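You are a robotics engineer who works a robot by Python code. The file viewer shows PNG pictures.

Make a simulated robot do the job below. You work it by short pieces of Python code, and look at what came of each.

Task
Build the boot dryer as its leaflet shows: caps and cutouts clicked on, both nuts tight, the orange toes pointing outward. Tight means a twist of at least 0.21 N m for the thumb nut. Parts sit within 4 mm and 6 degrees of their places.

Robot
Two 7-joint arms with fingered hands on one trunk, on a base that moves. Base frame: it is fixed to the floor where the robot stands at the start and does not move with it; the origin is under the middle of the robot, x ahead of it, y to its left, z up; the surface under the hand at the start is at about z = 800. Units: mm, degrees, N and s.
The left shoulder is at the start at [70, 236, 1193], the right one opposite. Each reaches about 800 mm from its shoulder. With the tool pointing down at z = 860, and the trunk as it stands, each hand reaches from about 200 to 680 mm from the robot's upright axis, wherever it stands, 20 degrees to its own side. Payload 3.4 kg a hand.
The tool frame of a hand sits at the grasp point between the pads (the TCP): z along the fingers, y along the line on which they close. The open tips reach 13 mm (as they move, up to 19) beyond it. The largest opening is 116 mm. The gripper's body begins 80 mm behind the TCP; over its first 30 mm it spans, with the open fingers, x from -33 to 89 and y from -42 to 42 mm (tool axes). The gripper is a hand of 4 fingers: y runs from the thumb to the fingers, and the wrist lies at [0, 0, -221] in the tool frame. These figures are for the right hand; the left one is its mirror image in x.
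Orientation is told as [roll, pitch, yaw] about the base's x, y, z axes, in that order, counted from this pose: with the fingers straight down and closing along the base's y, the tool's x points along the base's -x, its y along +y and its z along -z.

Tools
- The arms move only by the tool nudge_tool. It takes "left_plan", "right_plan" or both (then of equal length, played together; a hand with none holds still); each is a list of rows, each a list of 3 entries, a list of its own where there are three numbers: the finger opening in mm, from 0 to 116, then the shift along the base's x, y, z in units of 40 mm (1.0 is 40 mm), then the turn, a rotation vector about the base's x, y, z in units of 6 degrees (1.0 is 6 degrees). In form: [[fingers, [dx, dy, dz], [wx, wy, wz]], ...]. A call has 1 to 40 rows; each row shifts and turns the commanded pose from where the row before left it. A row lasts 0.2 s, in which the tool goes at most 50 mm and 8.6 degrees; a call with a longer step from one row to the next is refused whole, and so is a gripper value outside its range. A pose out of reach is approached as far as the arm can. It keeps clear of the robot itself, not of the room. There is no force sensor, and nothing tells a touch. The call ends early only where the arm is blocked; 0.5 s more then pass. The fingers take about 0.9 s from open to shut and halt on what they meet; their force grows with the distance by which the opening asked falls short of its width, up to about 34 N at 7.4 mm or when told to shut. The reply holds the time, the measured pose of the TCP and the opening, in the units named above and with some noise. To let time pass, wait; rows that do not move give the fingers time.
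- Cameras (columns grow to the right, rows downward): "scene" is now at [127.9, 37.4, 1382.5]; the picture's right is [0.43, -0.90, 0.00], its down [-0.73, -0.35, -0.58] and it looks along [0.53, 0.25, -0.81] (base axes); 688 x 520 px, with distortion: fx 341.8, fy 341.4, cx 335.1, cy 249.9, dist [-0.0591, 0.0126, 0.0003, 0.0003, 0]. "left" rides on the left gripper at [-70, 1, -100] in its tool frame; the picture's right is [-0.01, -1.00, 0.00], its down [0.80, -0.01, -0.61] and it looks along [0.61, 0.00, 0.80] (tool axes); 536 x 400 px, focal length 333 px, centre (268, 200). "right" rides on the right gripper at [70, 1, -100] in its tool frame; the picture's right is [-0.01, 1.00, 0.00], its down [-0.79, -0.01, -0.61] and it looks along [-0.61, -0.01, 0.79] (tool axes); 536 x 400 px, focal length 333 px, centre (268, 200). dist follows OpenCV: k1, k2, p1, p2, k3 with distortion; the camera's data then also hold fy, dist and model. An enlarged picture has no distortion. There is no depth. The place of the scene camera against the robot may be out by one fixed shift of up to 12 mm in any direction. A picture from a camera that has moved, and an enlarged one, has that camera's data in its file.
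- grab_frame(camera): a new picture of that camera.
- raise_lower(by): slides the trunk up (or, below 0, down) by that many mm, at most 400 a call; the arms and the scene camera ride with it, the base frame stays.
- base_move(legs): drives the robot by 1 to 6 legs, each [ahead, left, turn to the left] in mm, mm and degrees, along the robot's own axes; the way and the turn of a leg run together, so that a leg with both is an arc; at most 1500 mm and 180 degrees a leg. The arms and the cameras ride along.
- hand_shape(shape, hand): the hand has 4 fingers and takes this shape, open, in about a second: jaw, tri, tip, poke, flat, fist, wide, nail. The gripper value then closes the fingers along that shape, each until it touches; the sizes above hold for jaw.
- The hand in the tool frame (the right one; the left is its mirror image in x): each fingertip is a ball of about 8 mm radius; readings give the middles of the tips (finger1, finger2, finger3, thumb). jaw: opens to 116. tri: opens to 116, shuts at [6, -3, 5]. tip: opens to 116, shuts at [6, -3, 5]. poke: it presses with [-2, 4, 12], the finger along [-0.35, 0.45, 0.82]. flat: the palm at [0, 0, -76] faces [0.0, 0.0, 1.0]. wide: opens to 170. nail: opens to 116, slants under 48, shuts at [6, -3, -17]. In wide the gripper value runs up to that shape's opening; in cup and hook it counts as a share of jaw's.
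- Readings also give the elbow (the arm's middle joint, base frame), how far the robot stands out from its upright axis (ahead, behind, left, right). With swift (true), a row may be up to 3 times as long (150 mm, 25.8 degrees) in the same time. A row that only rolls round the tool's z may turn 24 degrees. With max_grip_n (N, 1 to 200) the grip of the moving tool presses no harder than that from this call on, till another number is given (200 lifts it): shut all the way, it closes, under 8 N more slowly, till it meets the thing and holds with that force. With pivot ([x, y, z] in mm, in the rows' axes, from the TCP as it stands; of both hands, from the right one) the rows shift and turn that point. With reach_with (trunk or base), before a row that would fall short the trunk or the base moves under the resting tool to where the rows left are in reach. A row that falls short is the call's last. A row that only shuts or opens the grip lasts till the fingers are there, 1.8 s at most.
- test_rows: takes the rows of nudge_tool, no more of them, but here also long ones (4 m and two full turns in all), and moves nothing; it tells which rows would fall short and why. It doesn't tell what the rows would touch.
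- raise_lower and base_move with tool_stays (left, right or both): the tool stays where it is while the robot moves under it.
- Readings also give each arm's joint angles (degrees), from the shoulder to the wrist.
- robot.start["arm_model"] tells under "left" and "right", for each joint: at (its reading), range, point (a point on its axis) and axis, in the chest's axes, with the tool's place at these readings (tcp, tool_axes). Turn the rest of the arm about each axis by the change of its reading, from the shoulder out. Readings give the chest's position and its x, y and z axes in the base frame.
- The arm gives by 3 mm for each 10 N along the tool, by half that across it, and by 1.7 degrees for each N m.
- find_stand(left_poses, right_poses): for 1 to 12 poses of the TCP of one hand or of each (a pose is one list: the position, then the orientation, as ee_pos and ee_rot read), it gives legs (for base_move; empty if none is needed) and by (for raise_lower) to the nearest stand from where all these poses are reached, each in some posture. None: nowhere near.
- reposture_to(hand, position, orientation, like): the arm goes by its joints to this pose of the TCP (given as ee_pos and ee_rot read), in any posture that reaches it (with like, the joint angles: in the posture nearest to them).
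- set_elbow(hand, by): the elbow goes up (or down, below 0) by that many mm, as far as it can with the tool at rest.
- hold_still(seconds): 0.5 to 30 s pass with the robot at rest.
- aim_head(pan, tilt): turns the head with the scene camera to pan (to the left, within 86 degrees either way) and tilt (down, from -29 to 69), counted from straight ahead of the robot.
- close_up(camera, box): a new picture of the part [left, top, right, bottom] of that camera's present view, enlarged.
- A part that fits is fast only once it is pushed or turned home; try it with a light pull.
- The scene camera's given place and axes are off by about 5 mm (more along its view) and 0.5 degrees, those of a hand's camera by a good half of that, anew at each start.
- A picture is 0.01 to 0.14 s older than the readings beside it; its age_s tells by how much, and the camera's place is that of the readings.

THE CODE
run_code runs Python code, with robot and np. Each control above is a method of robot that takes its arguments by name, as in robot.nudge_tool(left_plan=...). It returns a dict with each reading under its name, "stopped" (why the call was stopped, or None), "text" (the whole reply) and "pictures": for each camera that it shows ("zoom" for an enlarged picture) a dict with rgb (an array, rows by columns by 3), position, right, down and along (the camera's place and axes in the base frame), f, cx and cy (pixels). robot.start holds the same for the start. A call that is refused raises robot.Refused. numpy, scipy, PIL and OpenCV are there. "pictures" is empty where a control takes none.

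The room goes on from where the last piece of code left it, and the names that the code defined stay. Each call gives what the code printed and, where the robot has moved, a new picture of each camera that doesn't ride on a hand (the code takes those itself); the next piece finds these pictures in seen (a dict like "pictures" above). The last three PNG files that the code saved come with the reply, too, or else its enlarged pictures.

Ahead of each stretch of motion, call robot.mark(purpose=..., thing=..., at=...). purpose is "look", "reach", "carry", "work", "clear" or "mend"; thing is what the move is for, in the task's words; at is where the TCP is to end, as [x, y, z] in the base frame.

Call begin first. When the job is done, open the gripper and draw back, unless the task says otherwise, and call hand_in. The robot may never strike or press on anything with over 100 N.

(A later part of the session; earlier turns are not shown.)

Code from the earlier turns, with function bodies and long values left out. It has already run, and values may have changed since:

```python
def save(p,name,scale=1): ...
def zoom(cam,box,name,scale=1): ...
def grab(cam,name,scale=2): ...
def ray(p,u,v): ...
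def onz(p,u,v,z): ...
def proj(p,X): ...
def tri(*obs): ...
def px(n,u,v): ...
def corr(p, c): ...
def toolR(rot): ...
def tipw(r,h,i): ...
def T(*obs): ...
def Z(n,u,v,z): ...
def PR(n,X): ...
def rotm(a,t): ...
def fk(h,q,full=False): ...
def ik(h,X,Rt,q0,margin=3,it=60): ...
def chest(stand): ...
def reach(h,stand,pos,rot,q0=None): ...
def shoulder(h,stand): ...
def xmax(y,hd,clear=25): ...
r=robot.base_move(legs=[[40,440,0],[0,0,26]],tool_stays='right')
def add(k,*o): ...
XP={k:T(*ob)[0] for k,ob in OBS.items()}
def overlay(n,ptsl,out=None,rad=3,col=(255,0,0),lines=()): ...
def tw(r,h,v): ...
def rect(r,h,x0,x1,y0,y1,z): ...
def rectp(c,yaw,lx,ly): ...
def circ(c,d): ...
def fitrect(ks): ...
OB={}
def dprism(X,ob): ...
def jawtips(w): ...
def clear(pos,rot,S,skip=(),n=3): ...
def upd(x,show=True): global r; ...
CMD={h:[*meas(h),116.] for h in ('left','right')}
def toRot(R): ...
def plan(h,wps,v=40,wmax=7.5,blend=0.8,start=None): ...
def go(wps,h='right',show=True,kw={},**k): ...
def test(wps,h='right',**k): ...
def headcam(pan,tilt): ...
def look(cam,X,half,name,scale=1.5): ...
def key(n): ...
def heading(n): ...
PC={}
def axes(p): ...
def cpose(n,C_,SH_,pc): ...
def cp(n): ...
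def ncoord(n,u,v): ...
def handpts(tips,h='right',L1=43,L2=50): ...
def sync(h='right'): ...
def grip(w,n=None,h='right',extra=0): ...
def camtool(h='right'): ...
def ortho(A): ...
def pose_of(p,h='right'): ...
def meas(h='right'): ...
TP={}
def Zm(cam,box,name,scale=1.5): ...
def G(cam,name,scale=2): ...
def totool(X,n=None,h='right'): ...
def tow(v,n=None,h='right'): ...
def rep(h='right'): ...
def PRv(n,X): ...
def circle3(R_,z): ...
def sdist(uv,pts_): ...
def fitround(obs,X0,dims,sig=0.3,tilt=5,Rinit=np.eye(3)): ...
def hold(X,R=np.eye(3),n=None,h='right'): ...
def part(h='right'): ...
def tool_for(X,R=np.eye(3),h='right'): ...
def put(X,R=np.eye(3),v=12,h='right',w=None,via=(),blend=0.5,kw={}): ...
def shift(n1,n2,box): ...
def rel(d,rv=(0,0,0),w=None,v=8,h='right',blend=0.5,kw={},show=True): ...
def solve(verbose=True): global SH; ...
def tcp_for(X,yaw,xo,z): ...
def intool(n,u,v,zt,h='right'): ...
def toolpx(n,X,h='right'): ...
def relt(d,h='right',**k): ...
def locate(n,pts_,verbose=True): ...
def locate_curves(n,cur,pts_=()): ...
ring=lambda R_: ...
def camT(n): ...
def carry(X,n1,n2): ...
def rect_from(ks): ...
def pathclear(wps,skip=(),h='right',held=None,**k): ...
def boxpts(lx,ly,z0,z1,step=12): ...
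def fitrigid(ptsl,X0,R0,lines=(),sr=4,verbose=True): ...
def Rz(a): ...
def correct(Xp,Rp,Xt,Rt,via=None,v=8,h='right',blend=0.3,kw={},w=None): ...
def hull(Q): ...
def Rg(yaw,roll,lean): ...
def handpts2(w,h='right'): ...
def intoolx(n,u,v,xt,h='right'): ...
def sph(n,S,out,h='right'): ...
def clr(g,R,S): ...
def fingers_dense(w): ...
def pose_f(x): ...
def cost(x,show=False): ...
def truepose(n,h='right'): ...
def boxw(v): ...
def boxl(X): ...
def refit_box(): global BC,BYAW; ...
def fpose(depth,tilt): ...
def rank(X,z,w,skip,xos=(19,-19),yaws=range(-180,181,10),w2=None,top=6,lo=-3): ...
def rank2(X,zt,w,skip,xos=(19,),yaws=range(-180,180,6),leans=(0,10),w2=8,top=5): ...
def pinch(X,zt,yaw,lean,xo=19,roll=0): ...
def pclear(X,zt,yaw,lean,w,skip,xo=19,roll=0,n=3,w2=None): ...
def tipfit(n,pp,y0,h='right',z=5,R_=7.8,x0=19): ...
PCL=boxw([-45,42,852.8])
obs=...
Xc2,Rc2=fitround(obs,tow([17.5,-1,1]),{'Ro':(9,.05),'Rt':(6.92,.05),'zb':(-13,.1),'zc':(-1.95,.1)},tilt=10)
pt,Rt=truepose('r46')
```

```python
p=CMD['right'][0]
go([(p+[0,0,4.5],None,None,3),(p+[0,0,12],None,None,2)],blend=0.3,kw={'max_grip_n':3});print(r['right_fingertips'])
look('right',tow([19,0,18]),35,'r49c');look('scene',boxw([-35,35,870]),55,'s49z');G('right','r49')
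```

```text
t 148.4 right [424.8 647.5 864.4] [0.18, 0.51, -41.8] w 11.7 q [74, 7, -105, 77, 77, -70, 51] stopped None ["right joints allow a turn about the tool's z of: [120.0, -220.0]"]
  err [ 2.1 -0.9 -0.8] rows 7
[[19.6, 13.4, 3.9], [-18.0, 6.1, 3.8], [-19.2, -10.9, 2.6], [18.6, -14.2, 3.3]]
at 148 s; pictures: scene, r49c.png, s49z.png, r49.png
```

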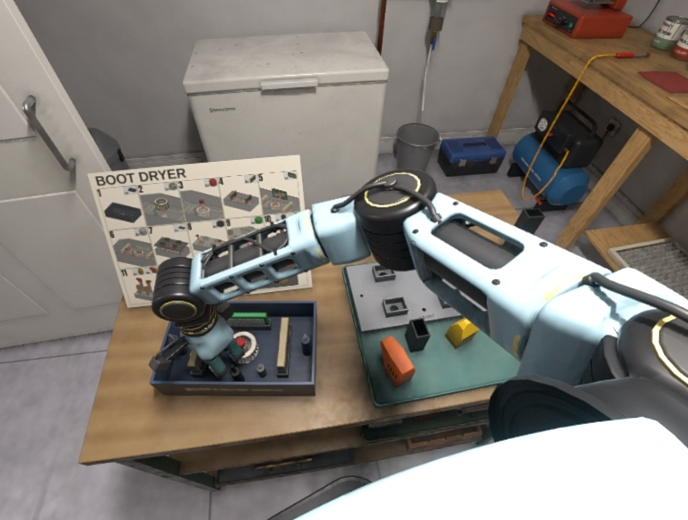

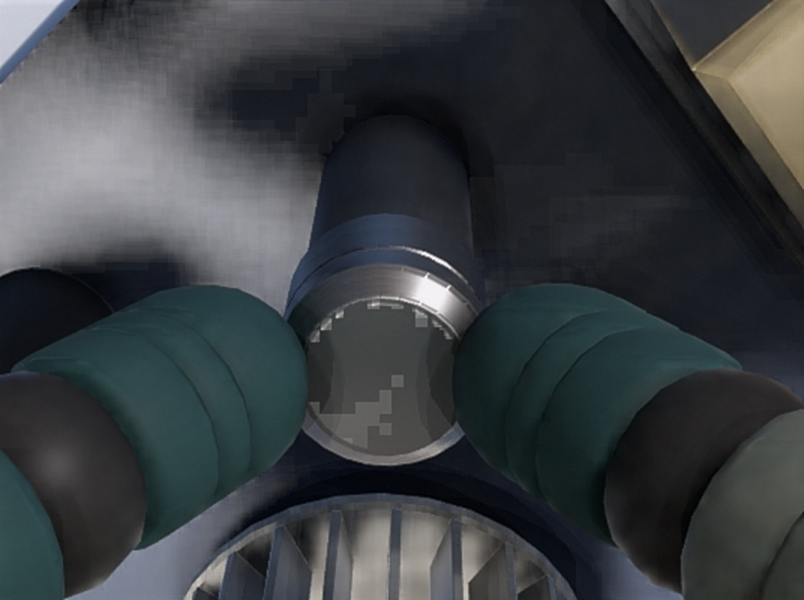

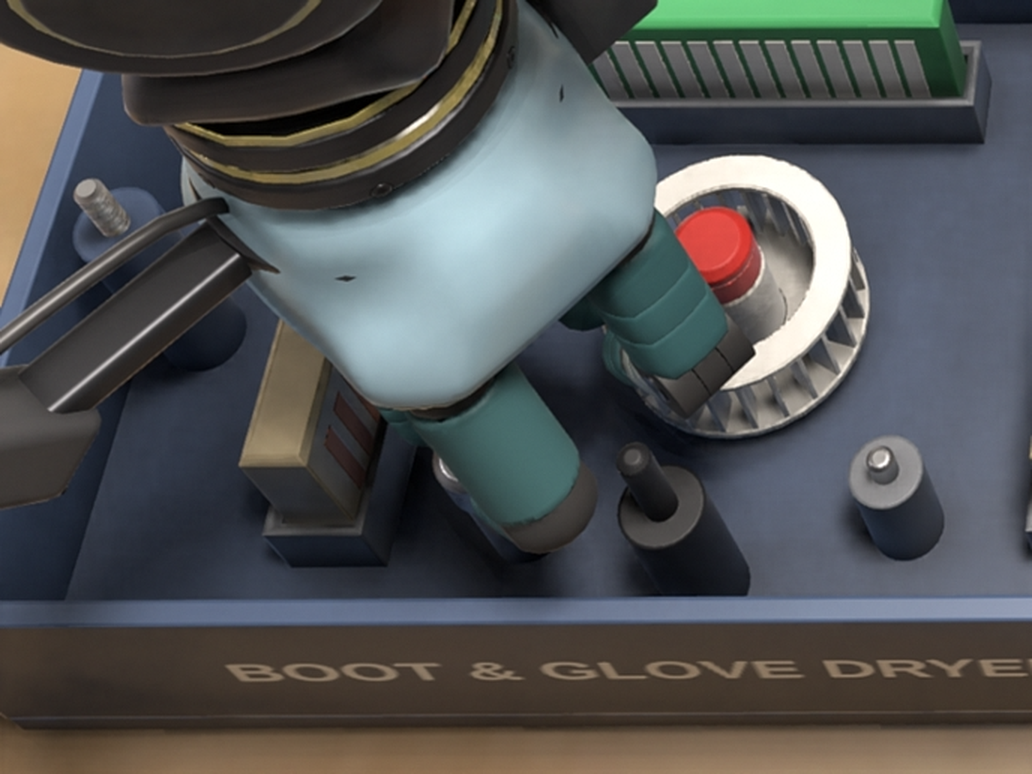

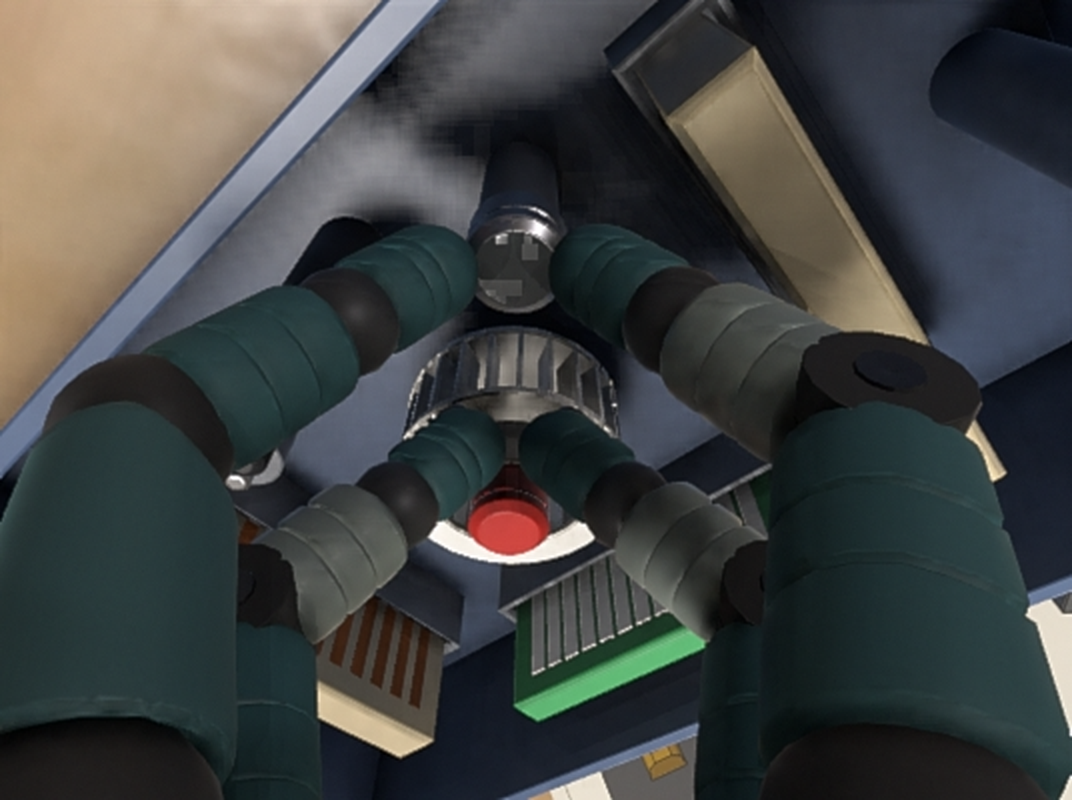

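```python
locate_curves('r49',[('r49c',circle3(8,0)+boxw([-45,42,813]),[(396,113),(345,132),(445,132)])],[('r49',boxw([61.2,-44.2,862.5]),539,721),('r49',boxw([47.4,-48.6,833.1]),499,609),('r49',boxw([0.4,0,860.3]),508,530),('r49',boxw([53.5,-71.4,833.1]),462,644),('r49',boxw([-50,75.2,862.5]),666,120),('r49',boxw([-50,89.2,862.5]),756,45)])
obs=[('r49c','Rt',0,[(383,297),(383,455),(330,316),(437,316)]),('r49c','Ro','zc',[(385,465),(386,264),(330,447),(440,448)]),('r49c','Ro','zb',[(390,213),(325,238),(455,240)]),('s49z','Ro','zb',[(466,513)]),('s49z','Ro','zc',[(432,468)])]
Xc2,Rc2=fitround(obs,tow([17.5,-1,6]),{'Ro':(9,.05),'Rt':(6.92,.05),'zb':(-13,.1),'zc':(-1.95,.1)},tilt=2);print(boxl(Xc2))
OB['cutLon']=(circ(boxw([-45,42,0]),18),845,858.5)
for lean in (0,4,8):
    o=[(pclear(XP['cut1'],815.3,yaw,lean,22,('cut1','floor')),yaw) for yaw in range(6,32,2)];print(lean,sorted(o,reverse=True)[:2])
qn=r['right_joint angles']
for dz in (80,60,40,20):
    g,R=pinch(XP['cut1'],815.3,17,5);q,e=reach('right',(39.8,434.6,25,1197+dz),g,toRot(R),qn);print(dz,round(e,1),q)
```

```text
cam r49 [0.18, -0.28, -0.4, -0.34, -0.23, 0.01] res [1.2, 0.2, 2.0, -0.8, -6.7, -0.4, 0.5, 2.3, -0.7, -1.2, 1.2, 1.4, -2.3, -0.0, -0.5]
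pos [410.9, 657.81, 858.88] tilt [0.29, -0.48] {'Ro': 8.97, 'Rt': 6.93, 'zb': -13.0, 'zc': -1.97} sd [0.25, 0.25, 0.74, 0.81, 0.91] rms 0.76
[-45.   42.1 858.9]
0 [([(0.8, 'green'), (1.1, 'rimB'), (12.9, 'lid')], 18), ([(0.5, 'rimB'), (1.3, 'green'), (13.0, 'lid')], 20)]
4 [([(0.5, 'rimB'), (0.9, 'green'), (13.3, 'lid')], 20), ([(0.5, 'green'), (1.1, 'rimB'), (13.1, 'lid')], 18)]
8 [([(0.5, 'rimB'), (0.6, 'green'), (12.5, 't2')], 20), ([(0.1, 'green'), (1.1, 'rimB'), (12.1, 't2')], 18)]
80 0.1 [  63.1   55.4 -108.    28.2  123.1  -54.  -116.9]
60 0.0 [  68.2   60.3 -110.2   36.6  119.3  -54.1 -112.6]
40 0.1 [  72.7   64.  -111.5   42.6  115.8  -55.3 -109.4]
20 0.1 [  76.8   67.  -112.1   47.1  112.5  -57.1 -106.9]
at 148 s; pictures: none, as the robot has not moved
```

```python
robot.mark(purpose='clear',thing='cutout',at=[425,647,930])
gC,RC=pinch(XP['cut1'],815.3,19,5,17.5)
p=CMD['right'][0]
wp=[(p+[0,0,20],None,12,12),(p+[0,0,60],None,22,25),([470,520,945],None,26),(gC+[-30,50,110],RC,26),(gC+[-3,0,60],None,23,25),(gC+[0,0,26],None,23,15)]
print(pathclear(wp,skip=('cutLon',)));test(wp)
robot.mark(purpose='reach',thing='cutout',at=list(gC))
go(wp,kw={'max_grip_n':200});print(r['right_fingertips'])
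G('right','r50');look('right',XP['cut1'],50,'r50z');look('scene',XP['cut1']+[0,0,10],60,'s50z')
```

```text
(7.1, 'fan', 0)
27 every row is in reach
right fingertips at the last pose, as now bent (base frame): [[689.0, 75.0, 841.0], [727.0, 81.0, 845.0], [733.0, 64.0, 845.0], [699.0, 49.0, 841.0]]
t 155.0 right [711.6  68.8 847. ] [0.13, -4.39, 19.06] w 23.4 q [65, 62, -100, 38, 112, -57, -113] stopped None ["right joints allow a turn about the tool's z of: [290.0, -60.0]"]
  err [ 1.3 -0.2 -0.8] rows 27
[[19.1, 19.7, 5.4], [-19.1, 19.5, 5.5], [-19.0, -18.9, 4.9], [19.6, -20.5, 4.1]]
at 155 s; pictures: scene, r50.png, r50z.png, s50z.png
```

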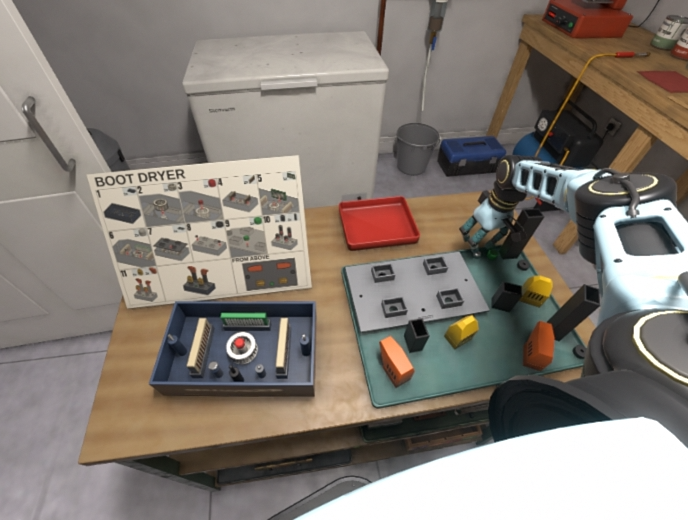

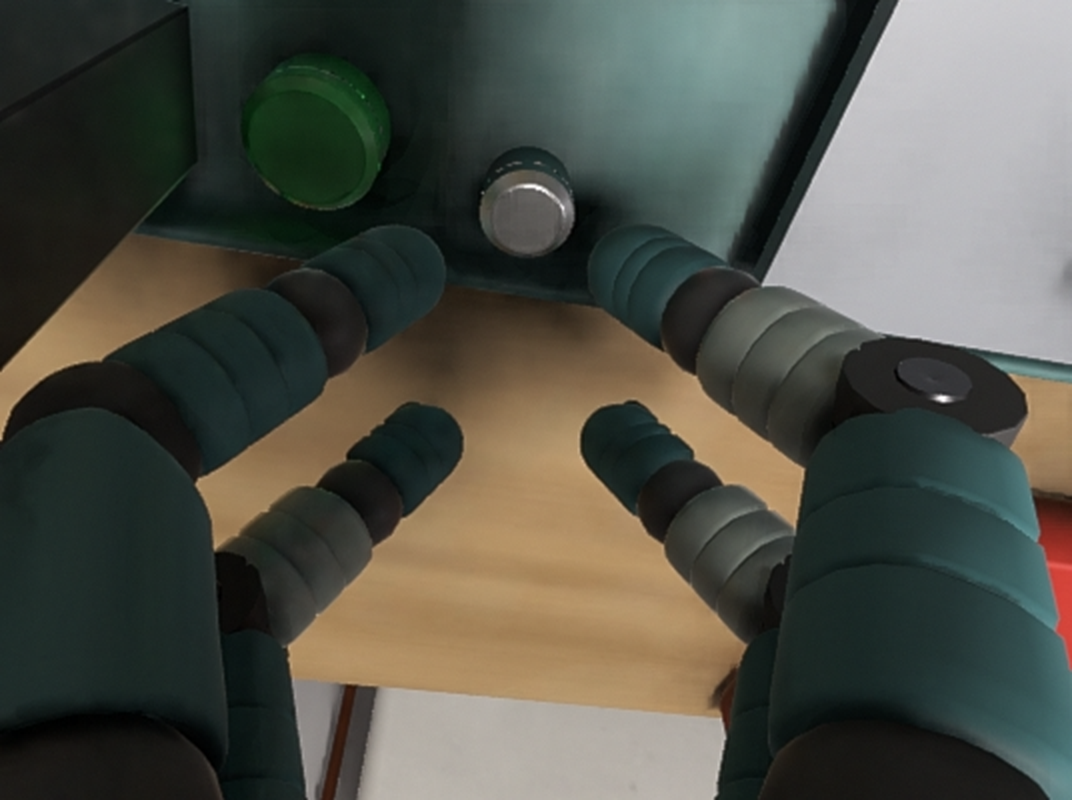

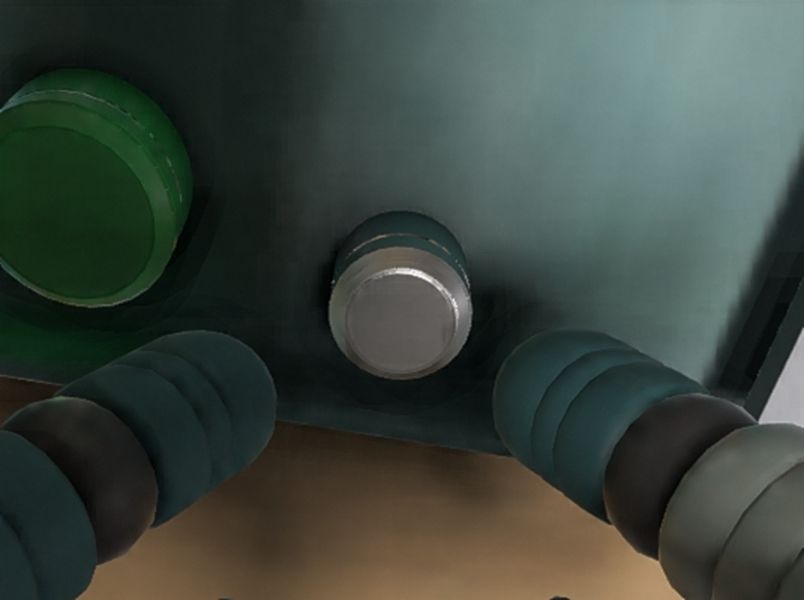

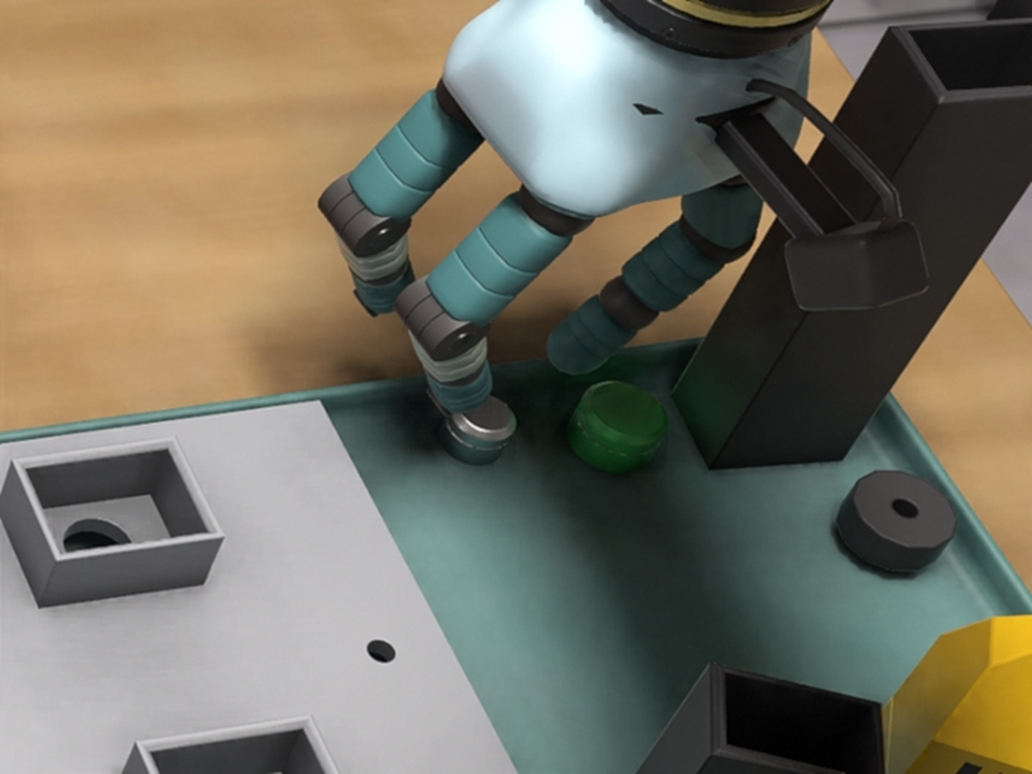

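```python
add('cut1',('r50z',401,323));add('green',('r50',308,157),('s50z',621,407));add('nut1',('s50z',904,508));add('holeR',('s50z',381,651));add('lidBR',('s50z',321,400))
add('t2FL0',('r50',187,6),('s50z',709,469));add('t2BL0',('r50',197,163),('s50z',672,395));add('t2FL',('s50z',937,98));add('t2BL',('s50z',888,27))
solve(False);print(PC[key('r50')],[(k,XP[k]) for k in ('cut1','green','t2FL0','t2BL0','t2FL','t2BL')])
obs=[('r50z','Rt',0,[(345,322),(458,322),(401,268),(401,375)]),('r50z','Ro','zc',[(328,313),(472,313),(401,380),(401,246)]),('r50z','Ro','zb',[(402,210),(355,230),(450,230)]),('s50z','Ro','zb',[(476,464),(445,446)]),('s50z','Ro','zc',[(516,425),(490,442)])]
CUTD={'Ro':(9,.05),'Rt':(6.92,.05),'zb':(-13,.1),'zc':(-1.95,.1)}
Xc,_=fitround(obs,XP['cut1'],CUTD,tilt=0.1)
a=tipfit('r50z',[(494,400),(570,329),(514,350),(505,440)],19);b=tipfit('r50z',[(277,402),(205,331),(257,353),(267,440)],-19);print(a,b)
TIP=np.array([(a[0][0]+b[0][0])/2,(a[0][1]+b[0][1])/2])
pt,Rt=truepose('r50');mid=pt+Rt@[*TIP,5];d=Xc+[0,0,-3.9]-mid;print(mid,d)
```

```text
[ 0.3 -2.9  0.1  0.  -0.   0.1] [('cut1', array([694. ,  63.8, 818.4])), ('green', array([694.4,  23.1, 817.9])), ('t2FL0', array([679.7,  -0.5, 808.9])), ('t2BL0', array([706.5,   1.5, 810. ])), ('t2FL', array([682.2,  -2.1, 954.9])), ('t2BL', array([710.1,  -1. , 953.3]))]
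pos [692.85, 63.55, 820.27] tilt [0.0, -0.0] {'Ro': 8.98, 'Rt': 6.93, 'zb': -12.99, 'zc': -1.96} sd [0.33, 0.14, 0.74, 0.1, 0.1] rms 0.51
(array([17.6, 18.8]), array([-0. , -0.1,  0.1, -0.1])) (array([ 17.6, -20.6]), array([ 0. , -0.1,  0.1, -0.1]))
[693.5  62.  838.7] [ -0.7   1.5 -22.3]
at 155 s; pictures: none, as the robot has not moved
```

```python
p=CMD['right'][0]
go([(p+[d[0],d[1],-5],None,23,5),(p+[d[0],d[1],-22.7],None,23,6)],blend=0.3);print(r['right_fingertips'])
look('right',tow([19,0,3]),35,'r51z');look('scene',XP['cut1']+[0,0,10],60,'s51z')
pt,Rt=TP['r51z']['right'];print(toolpx('r51z',np.array([*TIP,5])+Rt.T@[0,0,3.8]))
```

```text
t 156.5 right [710.3  72.2 824.8] [0.21, -4.46, 19.03] w 23.4 q [63, 57, -105, 31, 119, -55, -117] stopped None ["right joints allow a turn about the tool's z of: [290.0, -50.0]"]
  err [ 0.7  1.6 -0.3] rows 6
[[19.0, 20.4, 3.8], [-19.1, 19.5, 5.5], [-19.0, -18.9, 4.9], [19.6, -20.5, 4.1]]
[392. 327.]
at 157 s; pictures: scene, r51z.png, s51z.png
```

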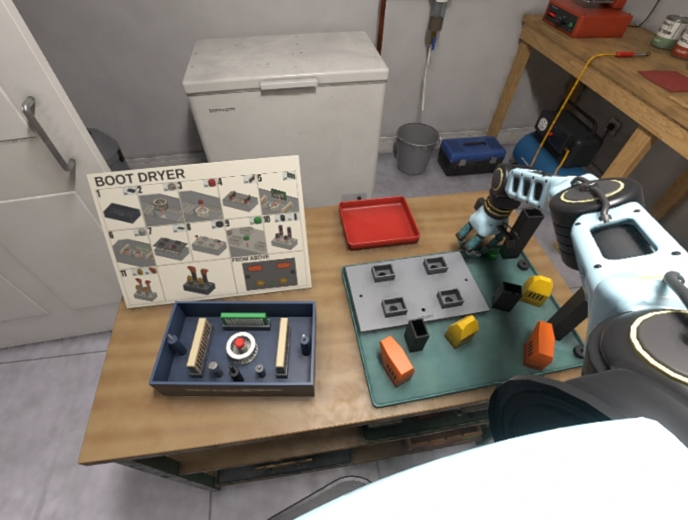

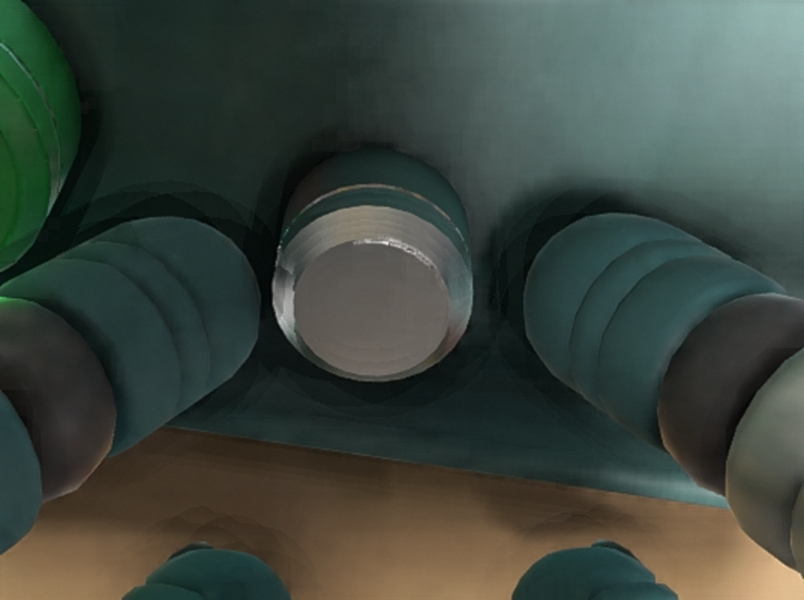

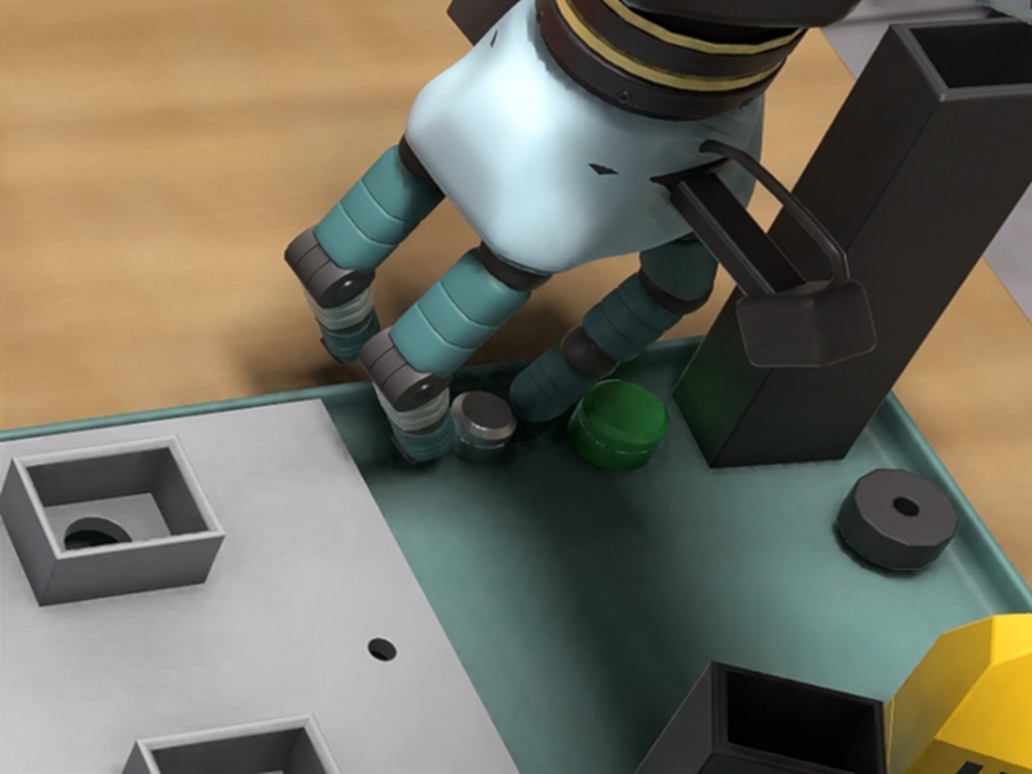

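```python
obs=[('r51z','Rt',0,[(293,308),(450,308),(371,238),(371,376)]),('r51z','Ro','zc',[(273,295),(472,295),(372,381),(373,205)]),('r51z','Ro','zb',[(378,147),(315,172),(440,172)])]
Xc,_=fitround(obs,XP['cut1'],CUTD,tilt=0.1)
pt,Rt=truepose('r51z');mid=pt+Rt@[*TIP,5];d=Xc+[0,0,-3.9]-mid;print(mid,d)
obs=[('r41z','Rt',0,[(307,328),(470,328),(388,251),(388,401)]),('r41z','Ro','zc',[(288,313),(491,313),(389,408),(390,223)]),('r41z','Ro','zb',[(392,173),(328,198),(455,198)])]
X_,_=fitround(obs,XP['cut2'],CUTD,tilt=0.1);pt_,Rt_=truepose('r41z');print('same fit, first cutout',X_+[0,0,-3.9]-(pt_+Rt_@[*TIP,5]))
```

```text
pos [694.47, 63.95, 820.26] tilt [0.01, 0.01] {'Ro': 8.98, 'Rt': 6.93, 'zb': -13.02, 'zc': -1.96} sd [0.43, 0.13, 0.78, 0.1, 0.1] rms 0.72
[694.4  65.8 818.5] [ 0.  -1.9 -2.1]
pos [599.16, 73.91, 821.06] tilt [0.0, -0.01] {'Ro': 8.96, 'Rt': 6.98, 'zb': -13.0, 'zc': -1.94} sd [0.31, 0.28, 0.86, 0.1, 0.1] rms 0.73
same fit, first cutout [-0.1  0.   1.3]
at 157 s; pictures: none, as the robot has not moved
```

```python
rel([0,-1.7,-2.3],v=3,blend=0.2)
look('right',tow([19,0,3]),35,'r52z');print(shift('r51z','r52z',[280,200,465,380]))
pt,Rt=TP['r52z']['right'];print(toolpx('r52z',np.array([*TIP,5])+Rt.T@[0,0,3.8]))
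```

```text
t 157.3 right [711.   69.8 821.6] [0.18, -4.48, 18.99] w 23.4 q [62, 56, -104, 29, 120, -55, -118] stopped None ["right joints allow a turn about the tool's z of: [290.0, -50.0]"]
  err [ 1.4  0.9 -1.2] rows 2
((13, 19), 0.89)
[391.9 327. ]
at 157 s; pictures: scene, r52z.png
```

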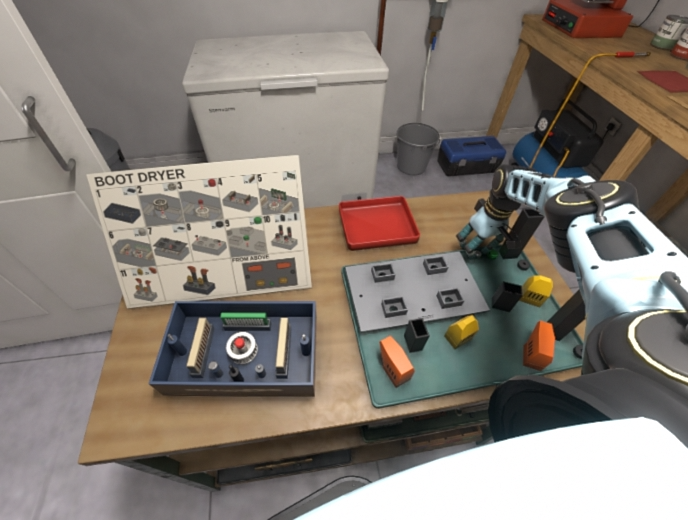

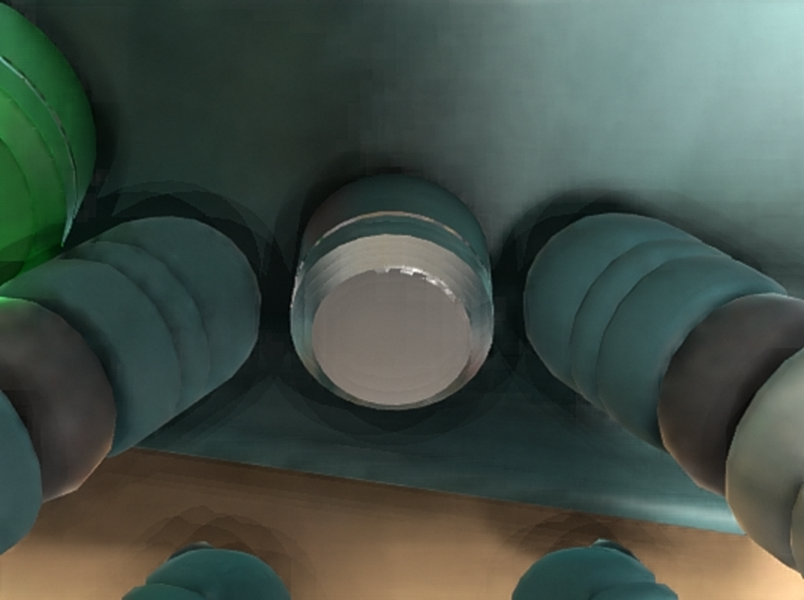

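```python
grip(8,14)
del OB['cut1']
gP,RP=pinch(boxw([-45,-42,0]),882,40,5,17.5);p=CMD['right'][0]
wp=[(p+[-1,2,45],None,None,14),(p+[-30,50,115],None,None,30),([450,500,940],RP,None),(gP+[0,-5,28],None,None,30),(gP,None,None,15)]
print(pathclear(wp,skip=('floor',)));test(wp)
robot.mark(purpose='carry',thing='cutout',at=list(gP-[0,0,28]))
go(wp);print(r['right_fingertips'])
G('right','r53');look('right',tow([19,0,18]),35,'r53c');look('scene',boxw([-35,-35,870]),55,'s53z')
```

```text
t 158.8 right [711.1  69.9 821.7] [0.16, -4.49, 19.02] w 13.4 q [62, 56, -104, 29, 120, -55, -118] stopped None ["right joints allow a turn about the tool's z of: [290.0, -50.0]"]
  tips [[18.4, 13.5, 4.0], [-19.2, 7.6, 2.0], [-19.4, -6.4, 1.7], [18.5, -14.6, 4.4]]
(4.6, 'rimB', 0)
26 every row is in reach
right fingertips at the last pose, as now bent (base frame): [[400.0, 583.0, 882.0], [433.0, 602.0, 887.0], [442.0, 591.0, 887.0], [418.0, 560.0, 882.0]]
t 165.3 right [424.5 583.6 888.3] [0.06, -4.5, 40.21] w 12.4 q [78, 22, -107, 100, 70, -70, -21] stopped None ["right joints allow a turn about the tool's z of: [240.0, -150.0]"]
  err [ 2.7 -1.  -0.2] rows 26
[[18.4, 13.5, 4.0], [-19.2, 7.6, 2.0], [-19.4, -6.4, 1.7], [17.9, -14.1, 3.3]]
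at 165 s; pictures: scene, r53.png, r53c.png, s53z.png
```

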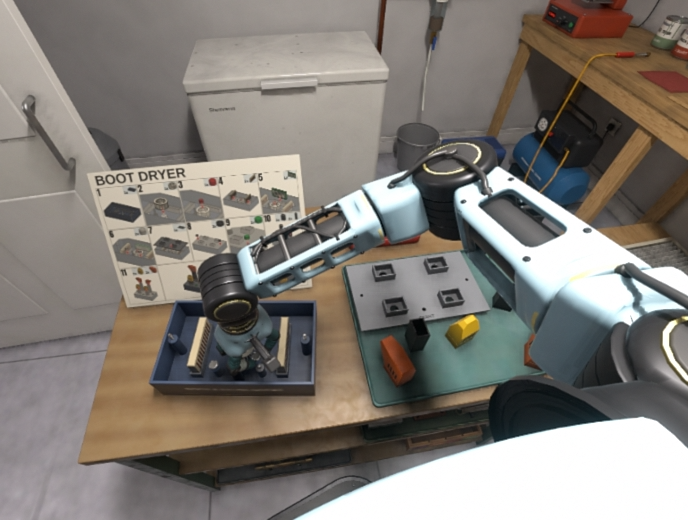

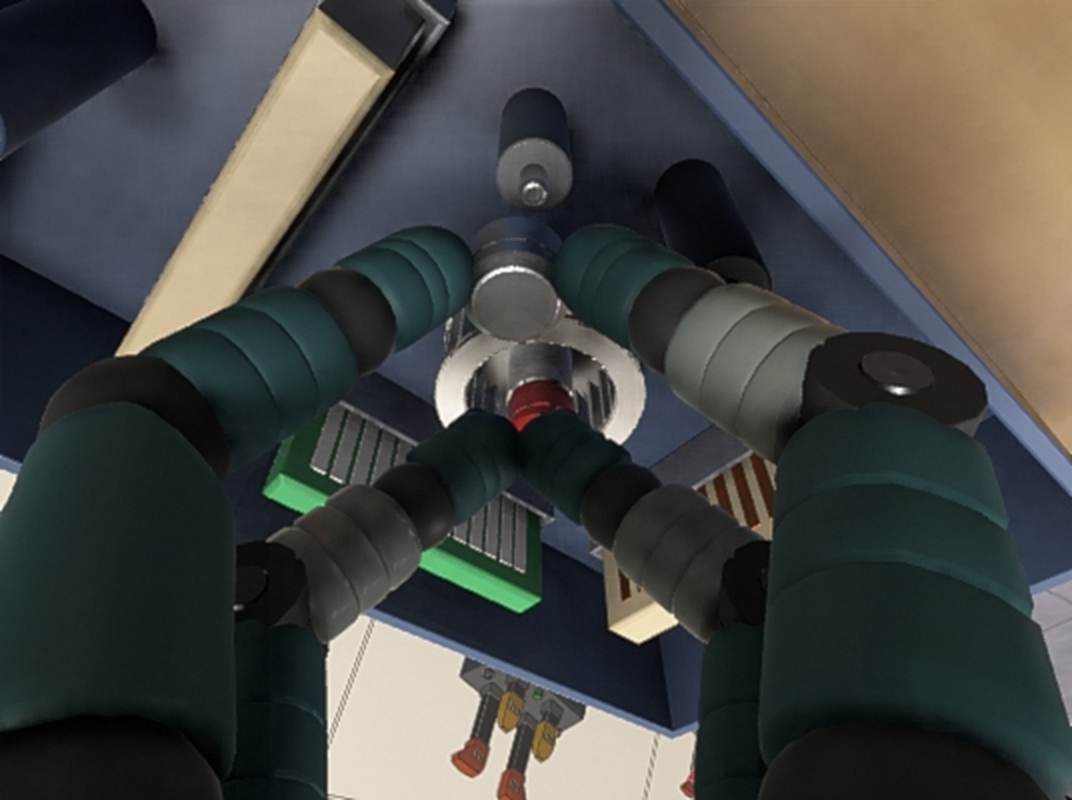

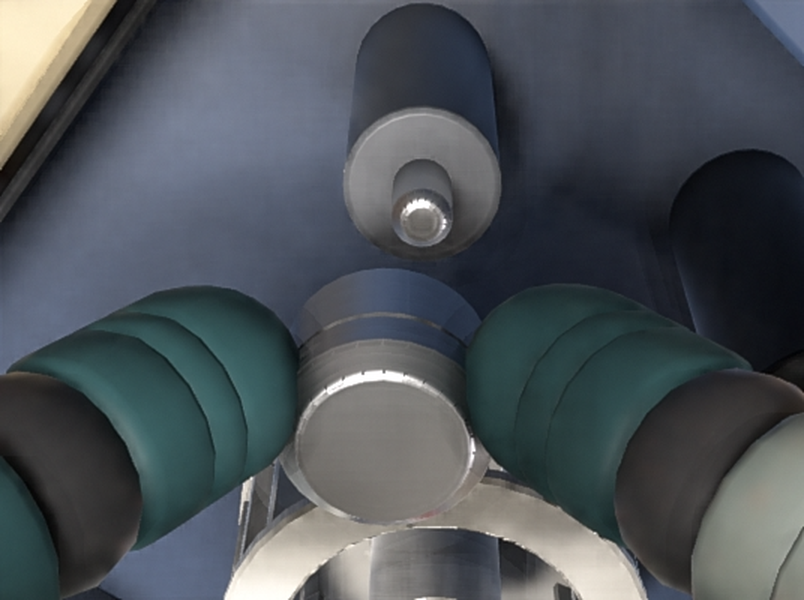

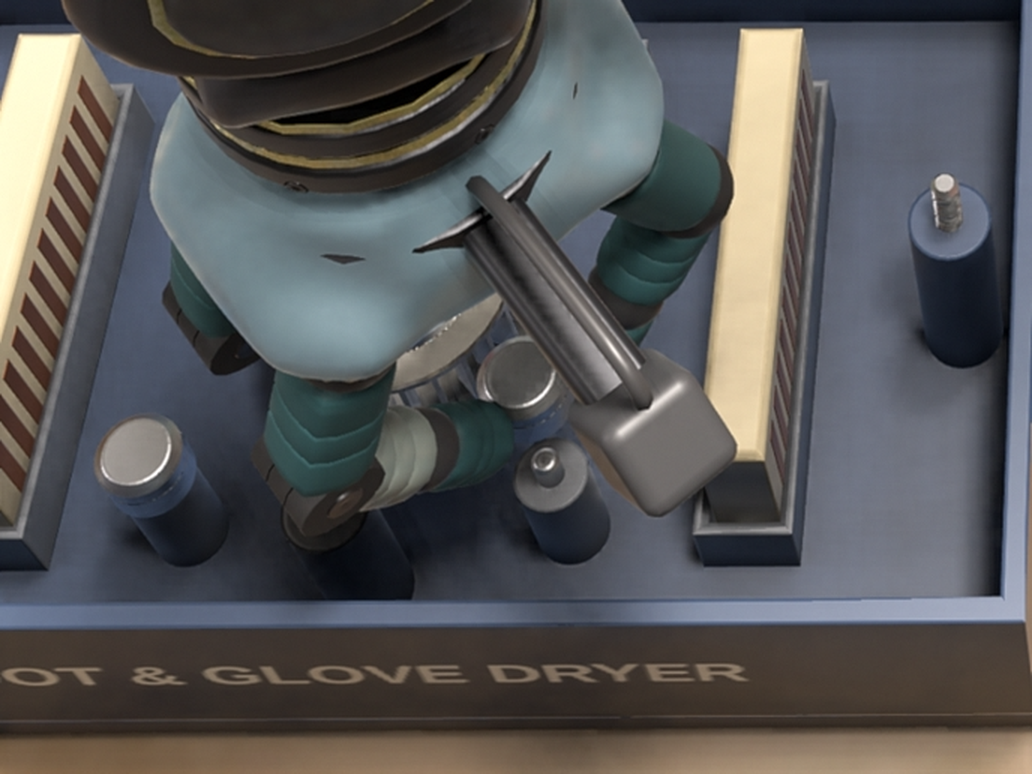

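```python
PCR=boxw([-45,-42,852.8])
locate_curves('r53',[('r53c',circle3(8,0)+boxw([-45,-42,844.8]),[(343,185),(501,185),(422,107)]),('r53c',circle3(8,0)+boxw([-45,-42,813]),[(424,3)])],[('r53c',PCR,421,221),('r53',boxw([85,145,870.8]),672,738),('r53',boxw([61.2,45.8,862.5]),520,614),('r53',boxw([47.4,48.6,833.1]),555,520),('r53',boxw([-53.5,-71.4,833.1]),451,20)])
locate('s53z',[('s53z',PCR,544,458),('s53z','studR',945,182),('s53z','slotR_FL',693,535),('s53z','slotR_FR',792,535),('s53z','slotR_BR',829,81),('s53z','slotL_BR',133,85)])
obs=[('r53c','Rt',0,[(295,447),(473,447),(384,372),(384,520)]),('r53c','Ro','zc',[(384,526),(386,338),(320,365),(450,362),(300,487),(470,487)]),('r53c','Ro','zb',[(388,268),(325,290),(450,290)]),('s53z',0,0,[(519,371)])]
Xc,Rc=fitround(obs,tow([17.5,-1,1]),CUTD,tilt=5)
pt,Rt=truepose('r53');print(Rt.T@(Xc-pt),boxl(Xc+Rc@[0,0,-13]))
print('left cutout',boxl(Z('s53z',135,451,858)),boxl(Z('s53z',135,451,859.5)))
overlay('r53c',[PCR],lines=[circle3(a,b)@Rc.T+Xc for a,b in ((6.9,0),(9,-2),(9,-13))]+[(circle3(8,0)+boxw([-45,-42,844.8]),(0,255,0))])
overlay('s53z',[PCR],lines=[circle3(a,b)@Rc.T+Xc for a,b in ((6.9,0),(9,-2),(9,-13))]+[(circle3(a,b)+boxw([-45,42,857.8]),(0,255,0)) for a,b in ((6.9,0),(9,-2),(9,-13))])
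```

```text
cam r53 [0.66, -0.66, -0.61, -0.04, -0.01, 0.03] res [-0.3, -0.1, -0.4, -0.2, 0.8, -0.2, -1.0, 1.9, 1.1, -3.3, -0.7, 1.0, -1.3, 3.0]
cam s53z [-0.08, 0.28, 0.37, 0.01, 0.01, -0.01] res [1.2, 3.0, -1.9, 2.7, -0.2, -0.8, 0.6, -1.2, -0.7, -0.1, 0.4, -0.6]
pos [413.94, 573.97, 886.14] tilt [0.24, 1.0] {'Ro': 8.95, 'Rt': 7.03, 'zb': -13.02, 'zc': -1.92} sd [0.49, 0.37, 0.95, 1.16, 0.99] rms 1.66
[13.6 -1.2  1.1] [-40.1 -41.6 873.1]
left cutout [-44.4  42.7 858. ] [-44.9  42.2 859.5]
at 165 s; pictures: r53c.png, s53z.png
```

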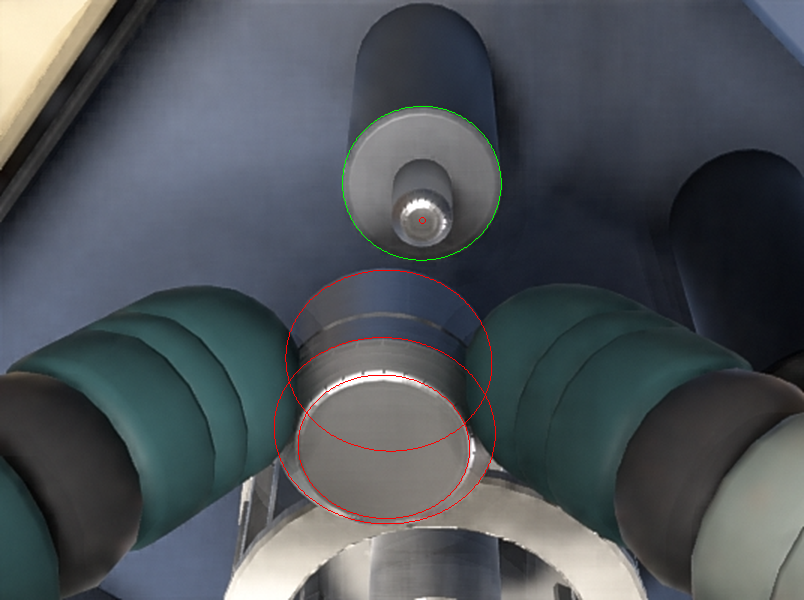

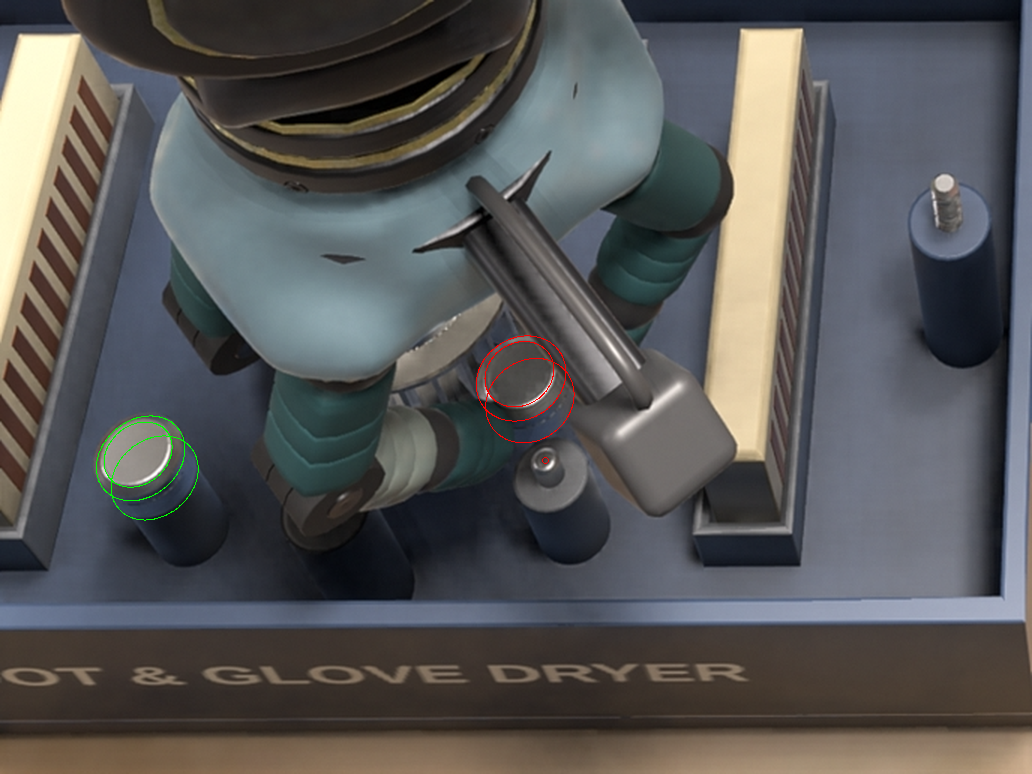

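```python
Xc=Xc+[-0.35,-0.3,0.8]
correct(Xc,np.eye(3),boxw([-45,-42,868]),np.eye(3),via=6,v=4)
G('right','r54');look('right',tow([19,0,18]),35,'r54c');look('scene',boxw([-35,-35,870]),55,'s54z')
print(shift('r53c','r54c',[300,340,470,520]))
overlay('s54z',[PCR],lines=[(circle3(a,b)+boxw([-45,-42,868]),(0,255,0)) for a,b in ((6.9,0),(9,-13))])
```

```text
t 166.6 right [419.2 583.7 869.9] [0.03, -4.54, 40.29] w 12.4 q [76, 21, -108, 99, 68, -68, -20] stopped None ["right joints allow a turn about the tool's z of: [240.0, -150.0]"]
  err [ 2.2 -1.   0.3] rows 5
((0, 0), 0.91)
at 167 s; pictures: scene, r54.png, r54c.png, s54z.png
```

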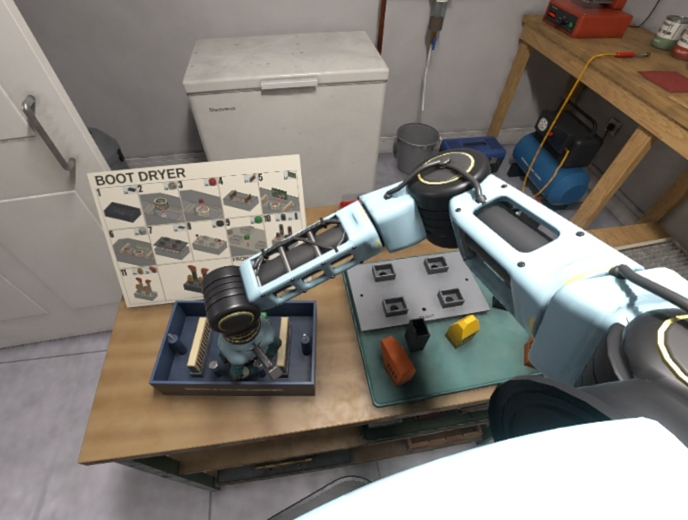

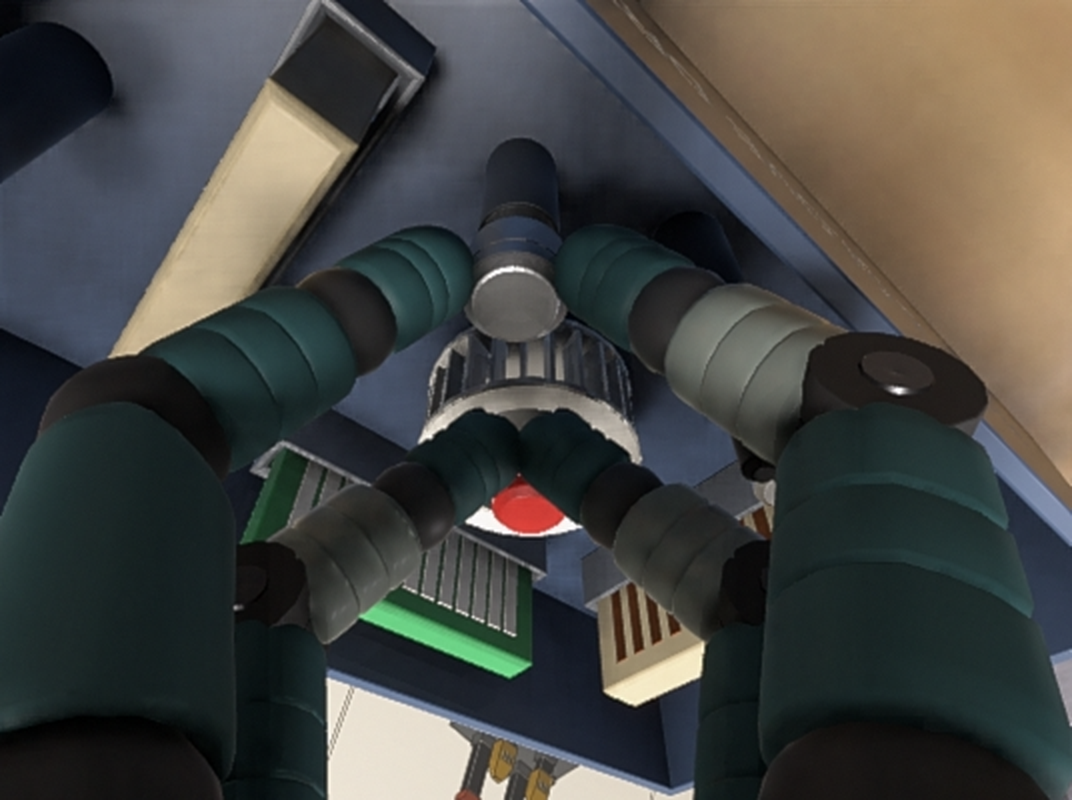

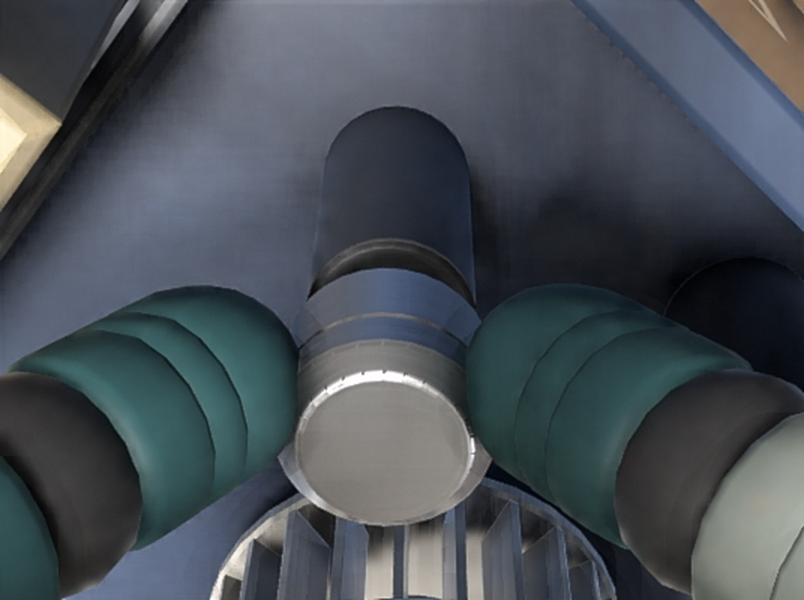

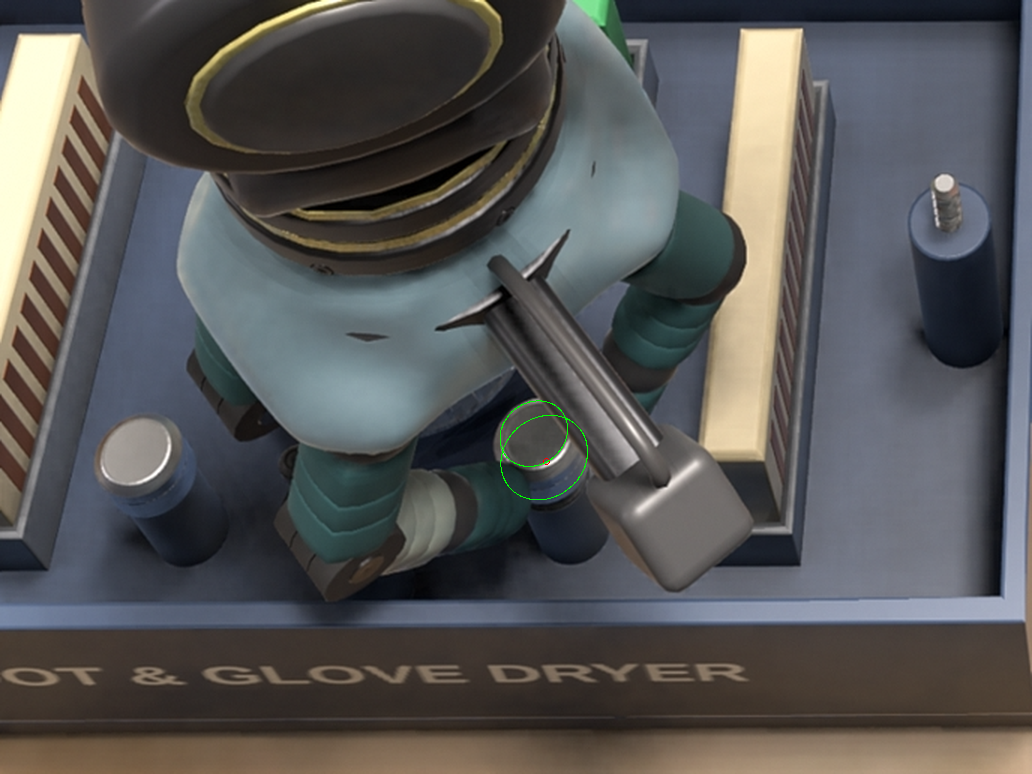

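```python
locate_curves('r54',[('r54c',circle3(8,0)+boxw([-45,-42,844.8]),[(393,237),(335,260),(452,260)]),('r54c',circle3(8,0)+boxw([-45,-42,813]),[(397,106),(345,128),(448,128)])],[('r54',boxw([85,145,870.8]),671,793),('r54',boxw([61.2,45.8,862.5]),510,679),('r54',boxw([47.4,48.6,833.1]),547,575),('r54',boxw([-53.5,-71.4,833.1]),425,78),('r54',boxw([47.4,-48.6,833.1]),284,441)])
X2=carry(Xc,'r53c','r54c');print(boxl(X2),boxl(Z('s54z',536,435,X2[2])))
d=boxw([-45,-42,0])[:2]-X2[:2];d=np.clip(d,-1,1)*0.8;print(d)
p=CMD['right'][0]
go([(p+[d[0],d[1],-1],None,None,2),(p+[d[0],d[1],-7.5],None,None,2.5)],blend=0.3)
G('right','r55');look('right',tow([19,0,18]),35,'r55c');look('scene',boxw([-35,-35,870]),55,'s55z')
print(shift('r54c','r55c',[300,340,470,520]))
```

```text
cam r54 [-0.12, -1.42, -0.62, 0.02, -0.02, 0.14] res [1.1, -0.7, 0.1, -0.1, -0.5, -0.8, -0.8, 3.4, 1.9, -4.5, 0.3, 0.5, 1.4, 0.9, -4.5, -0.9]
[-45.5 -43.  868. ] [-45.3 -42.5 868. ]
[0.4 0.8]
t 167.8 right [418.2 585.2 862.3] [-0.03, -4.52, 40.25] w 12.3 q [75, 20, -108, 98, 67, -68, -21] stopped None ["right joints allow a turn about the tool's z of: [240.0, -150.0]"]
  err [ 0.8 -0.2  0.2] rows 5
((-3, 1), 0.93)
at 168 s; pictures: scene, r55.png, r55c.png, s55z.png
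```

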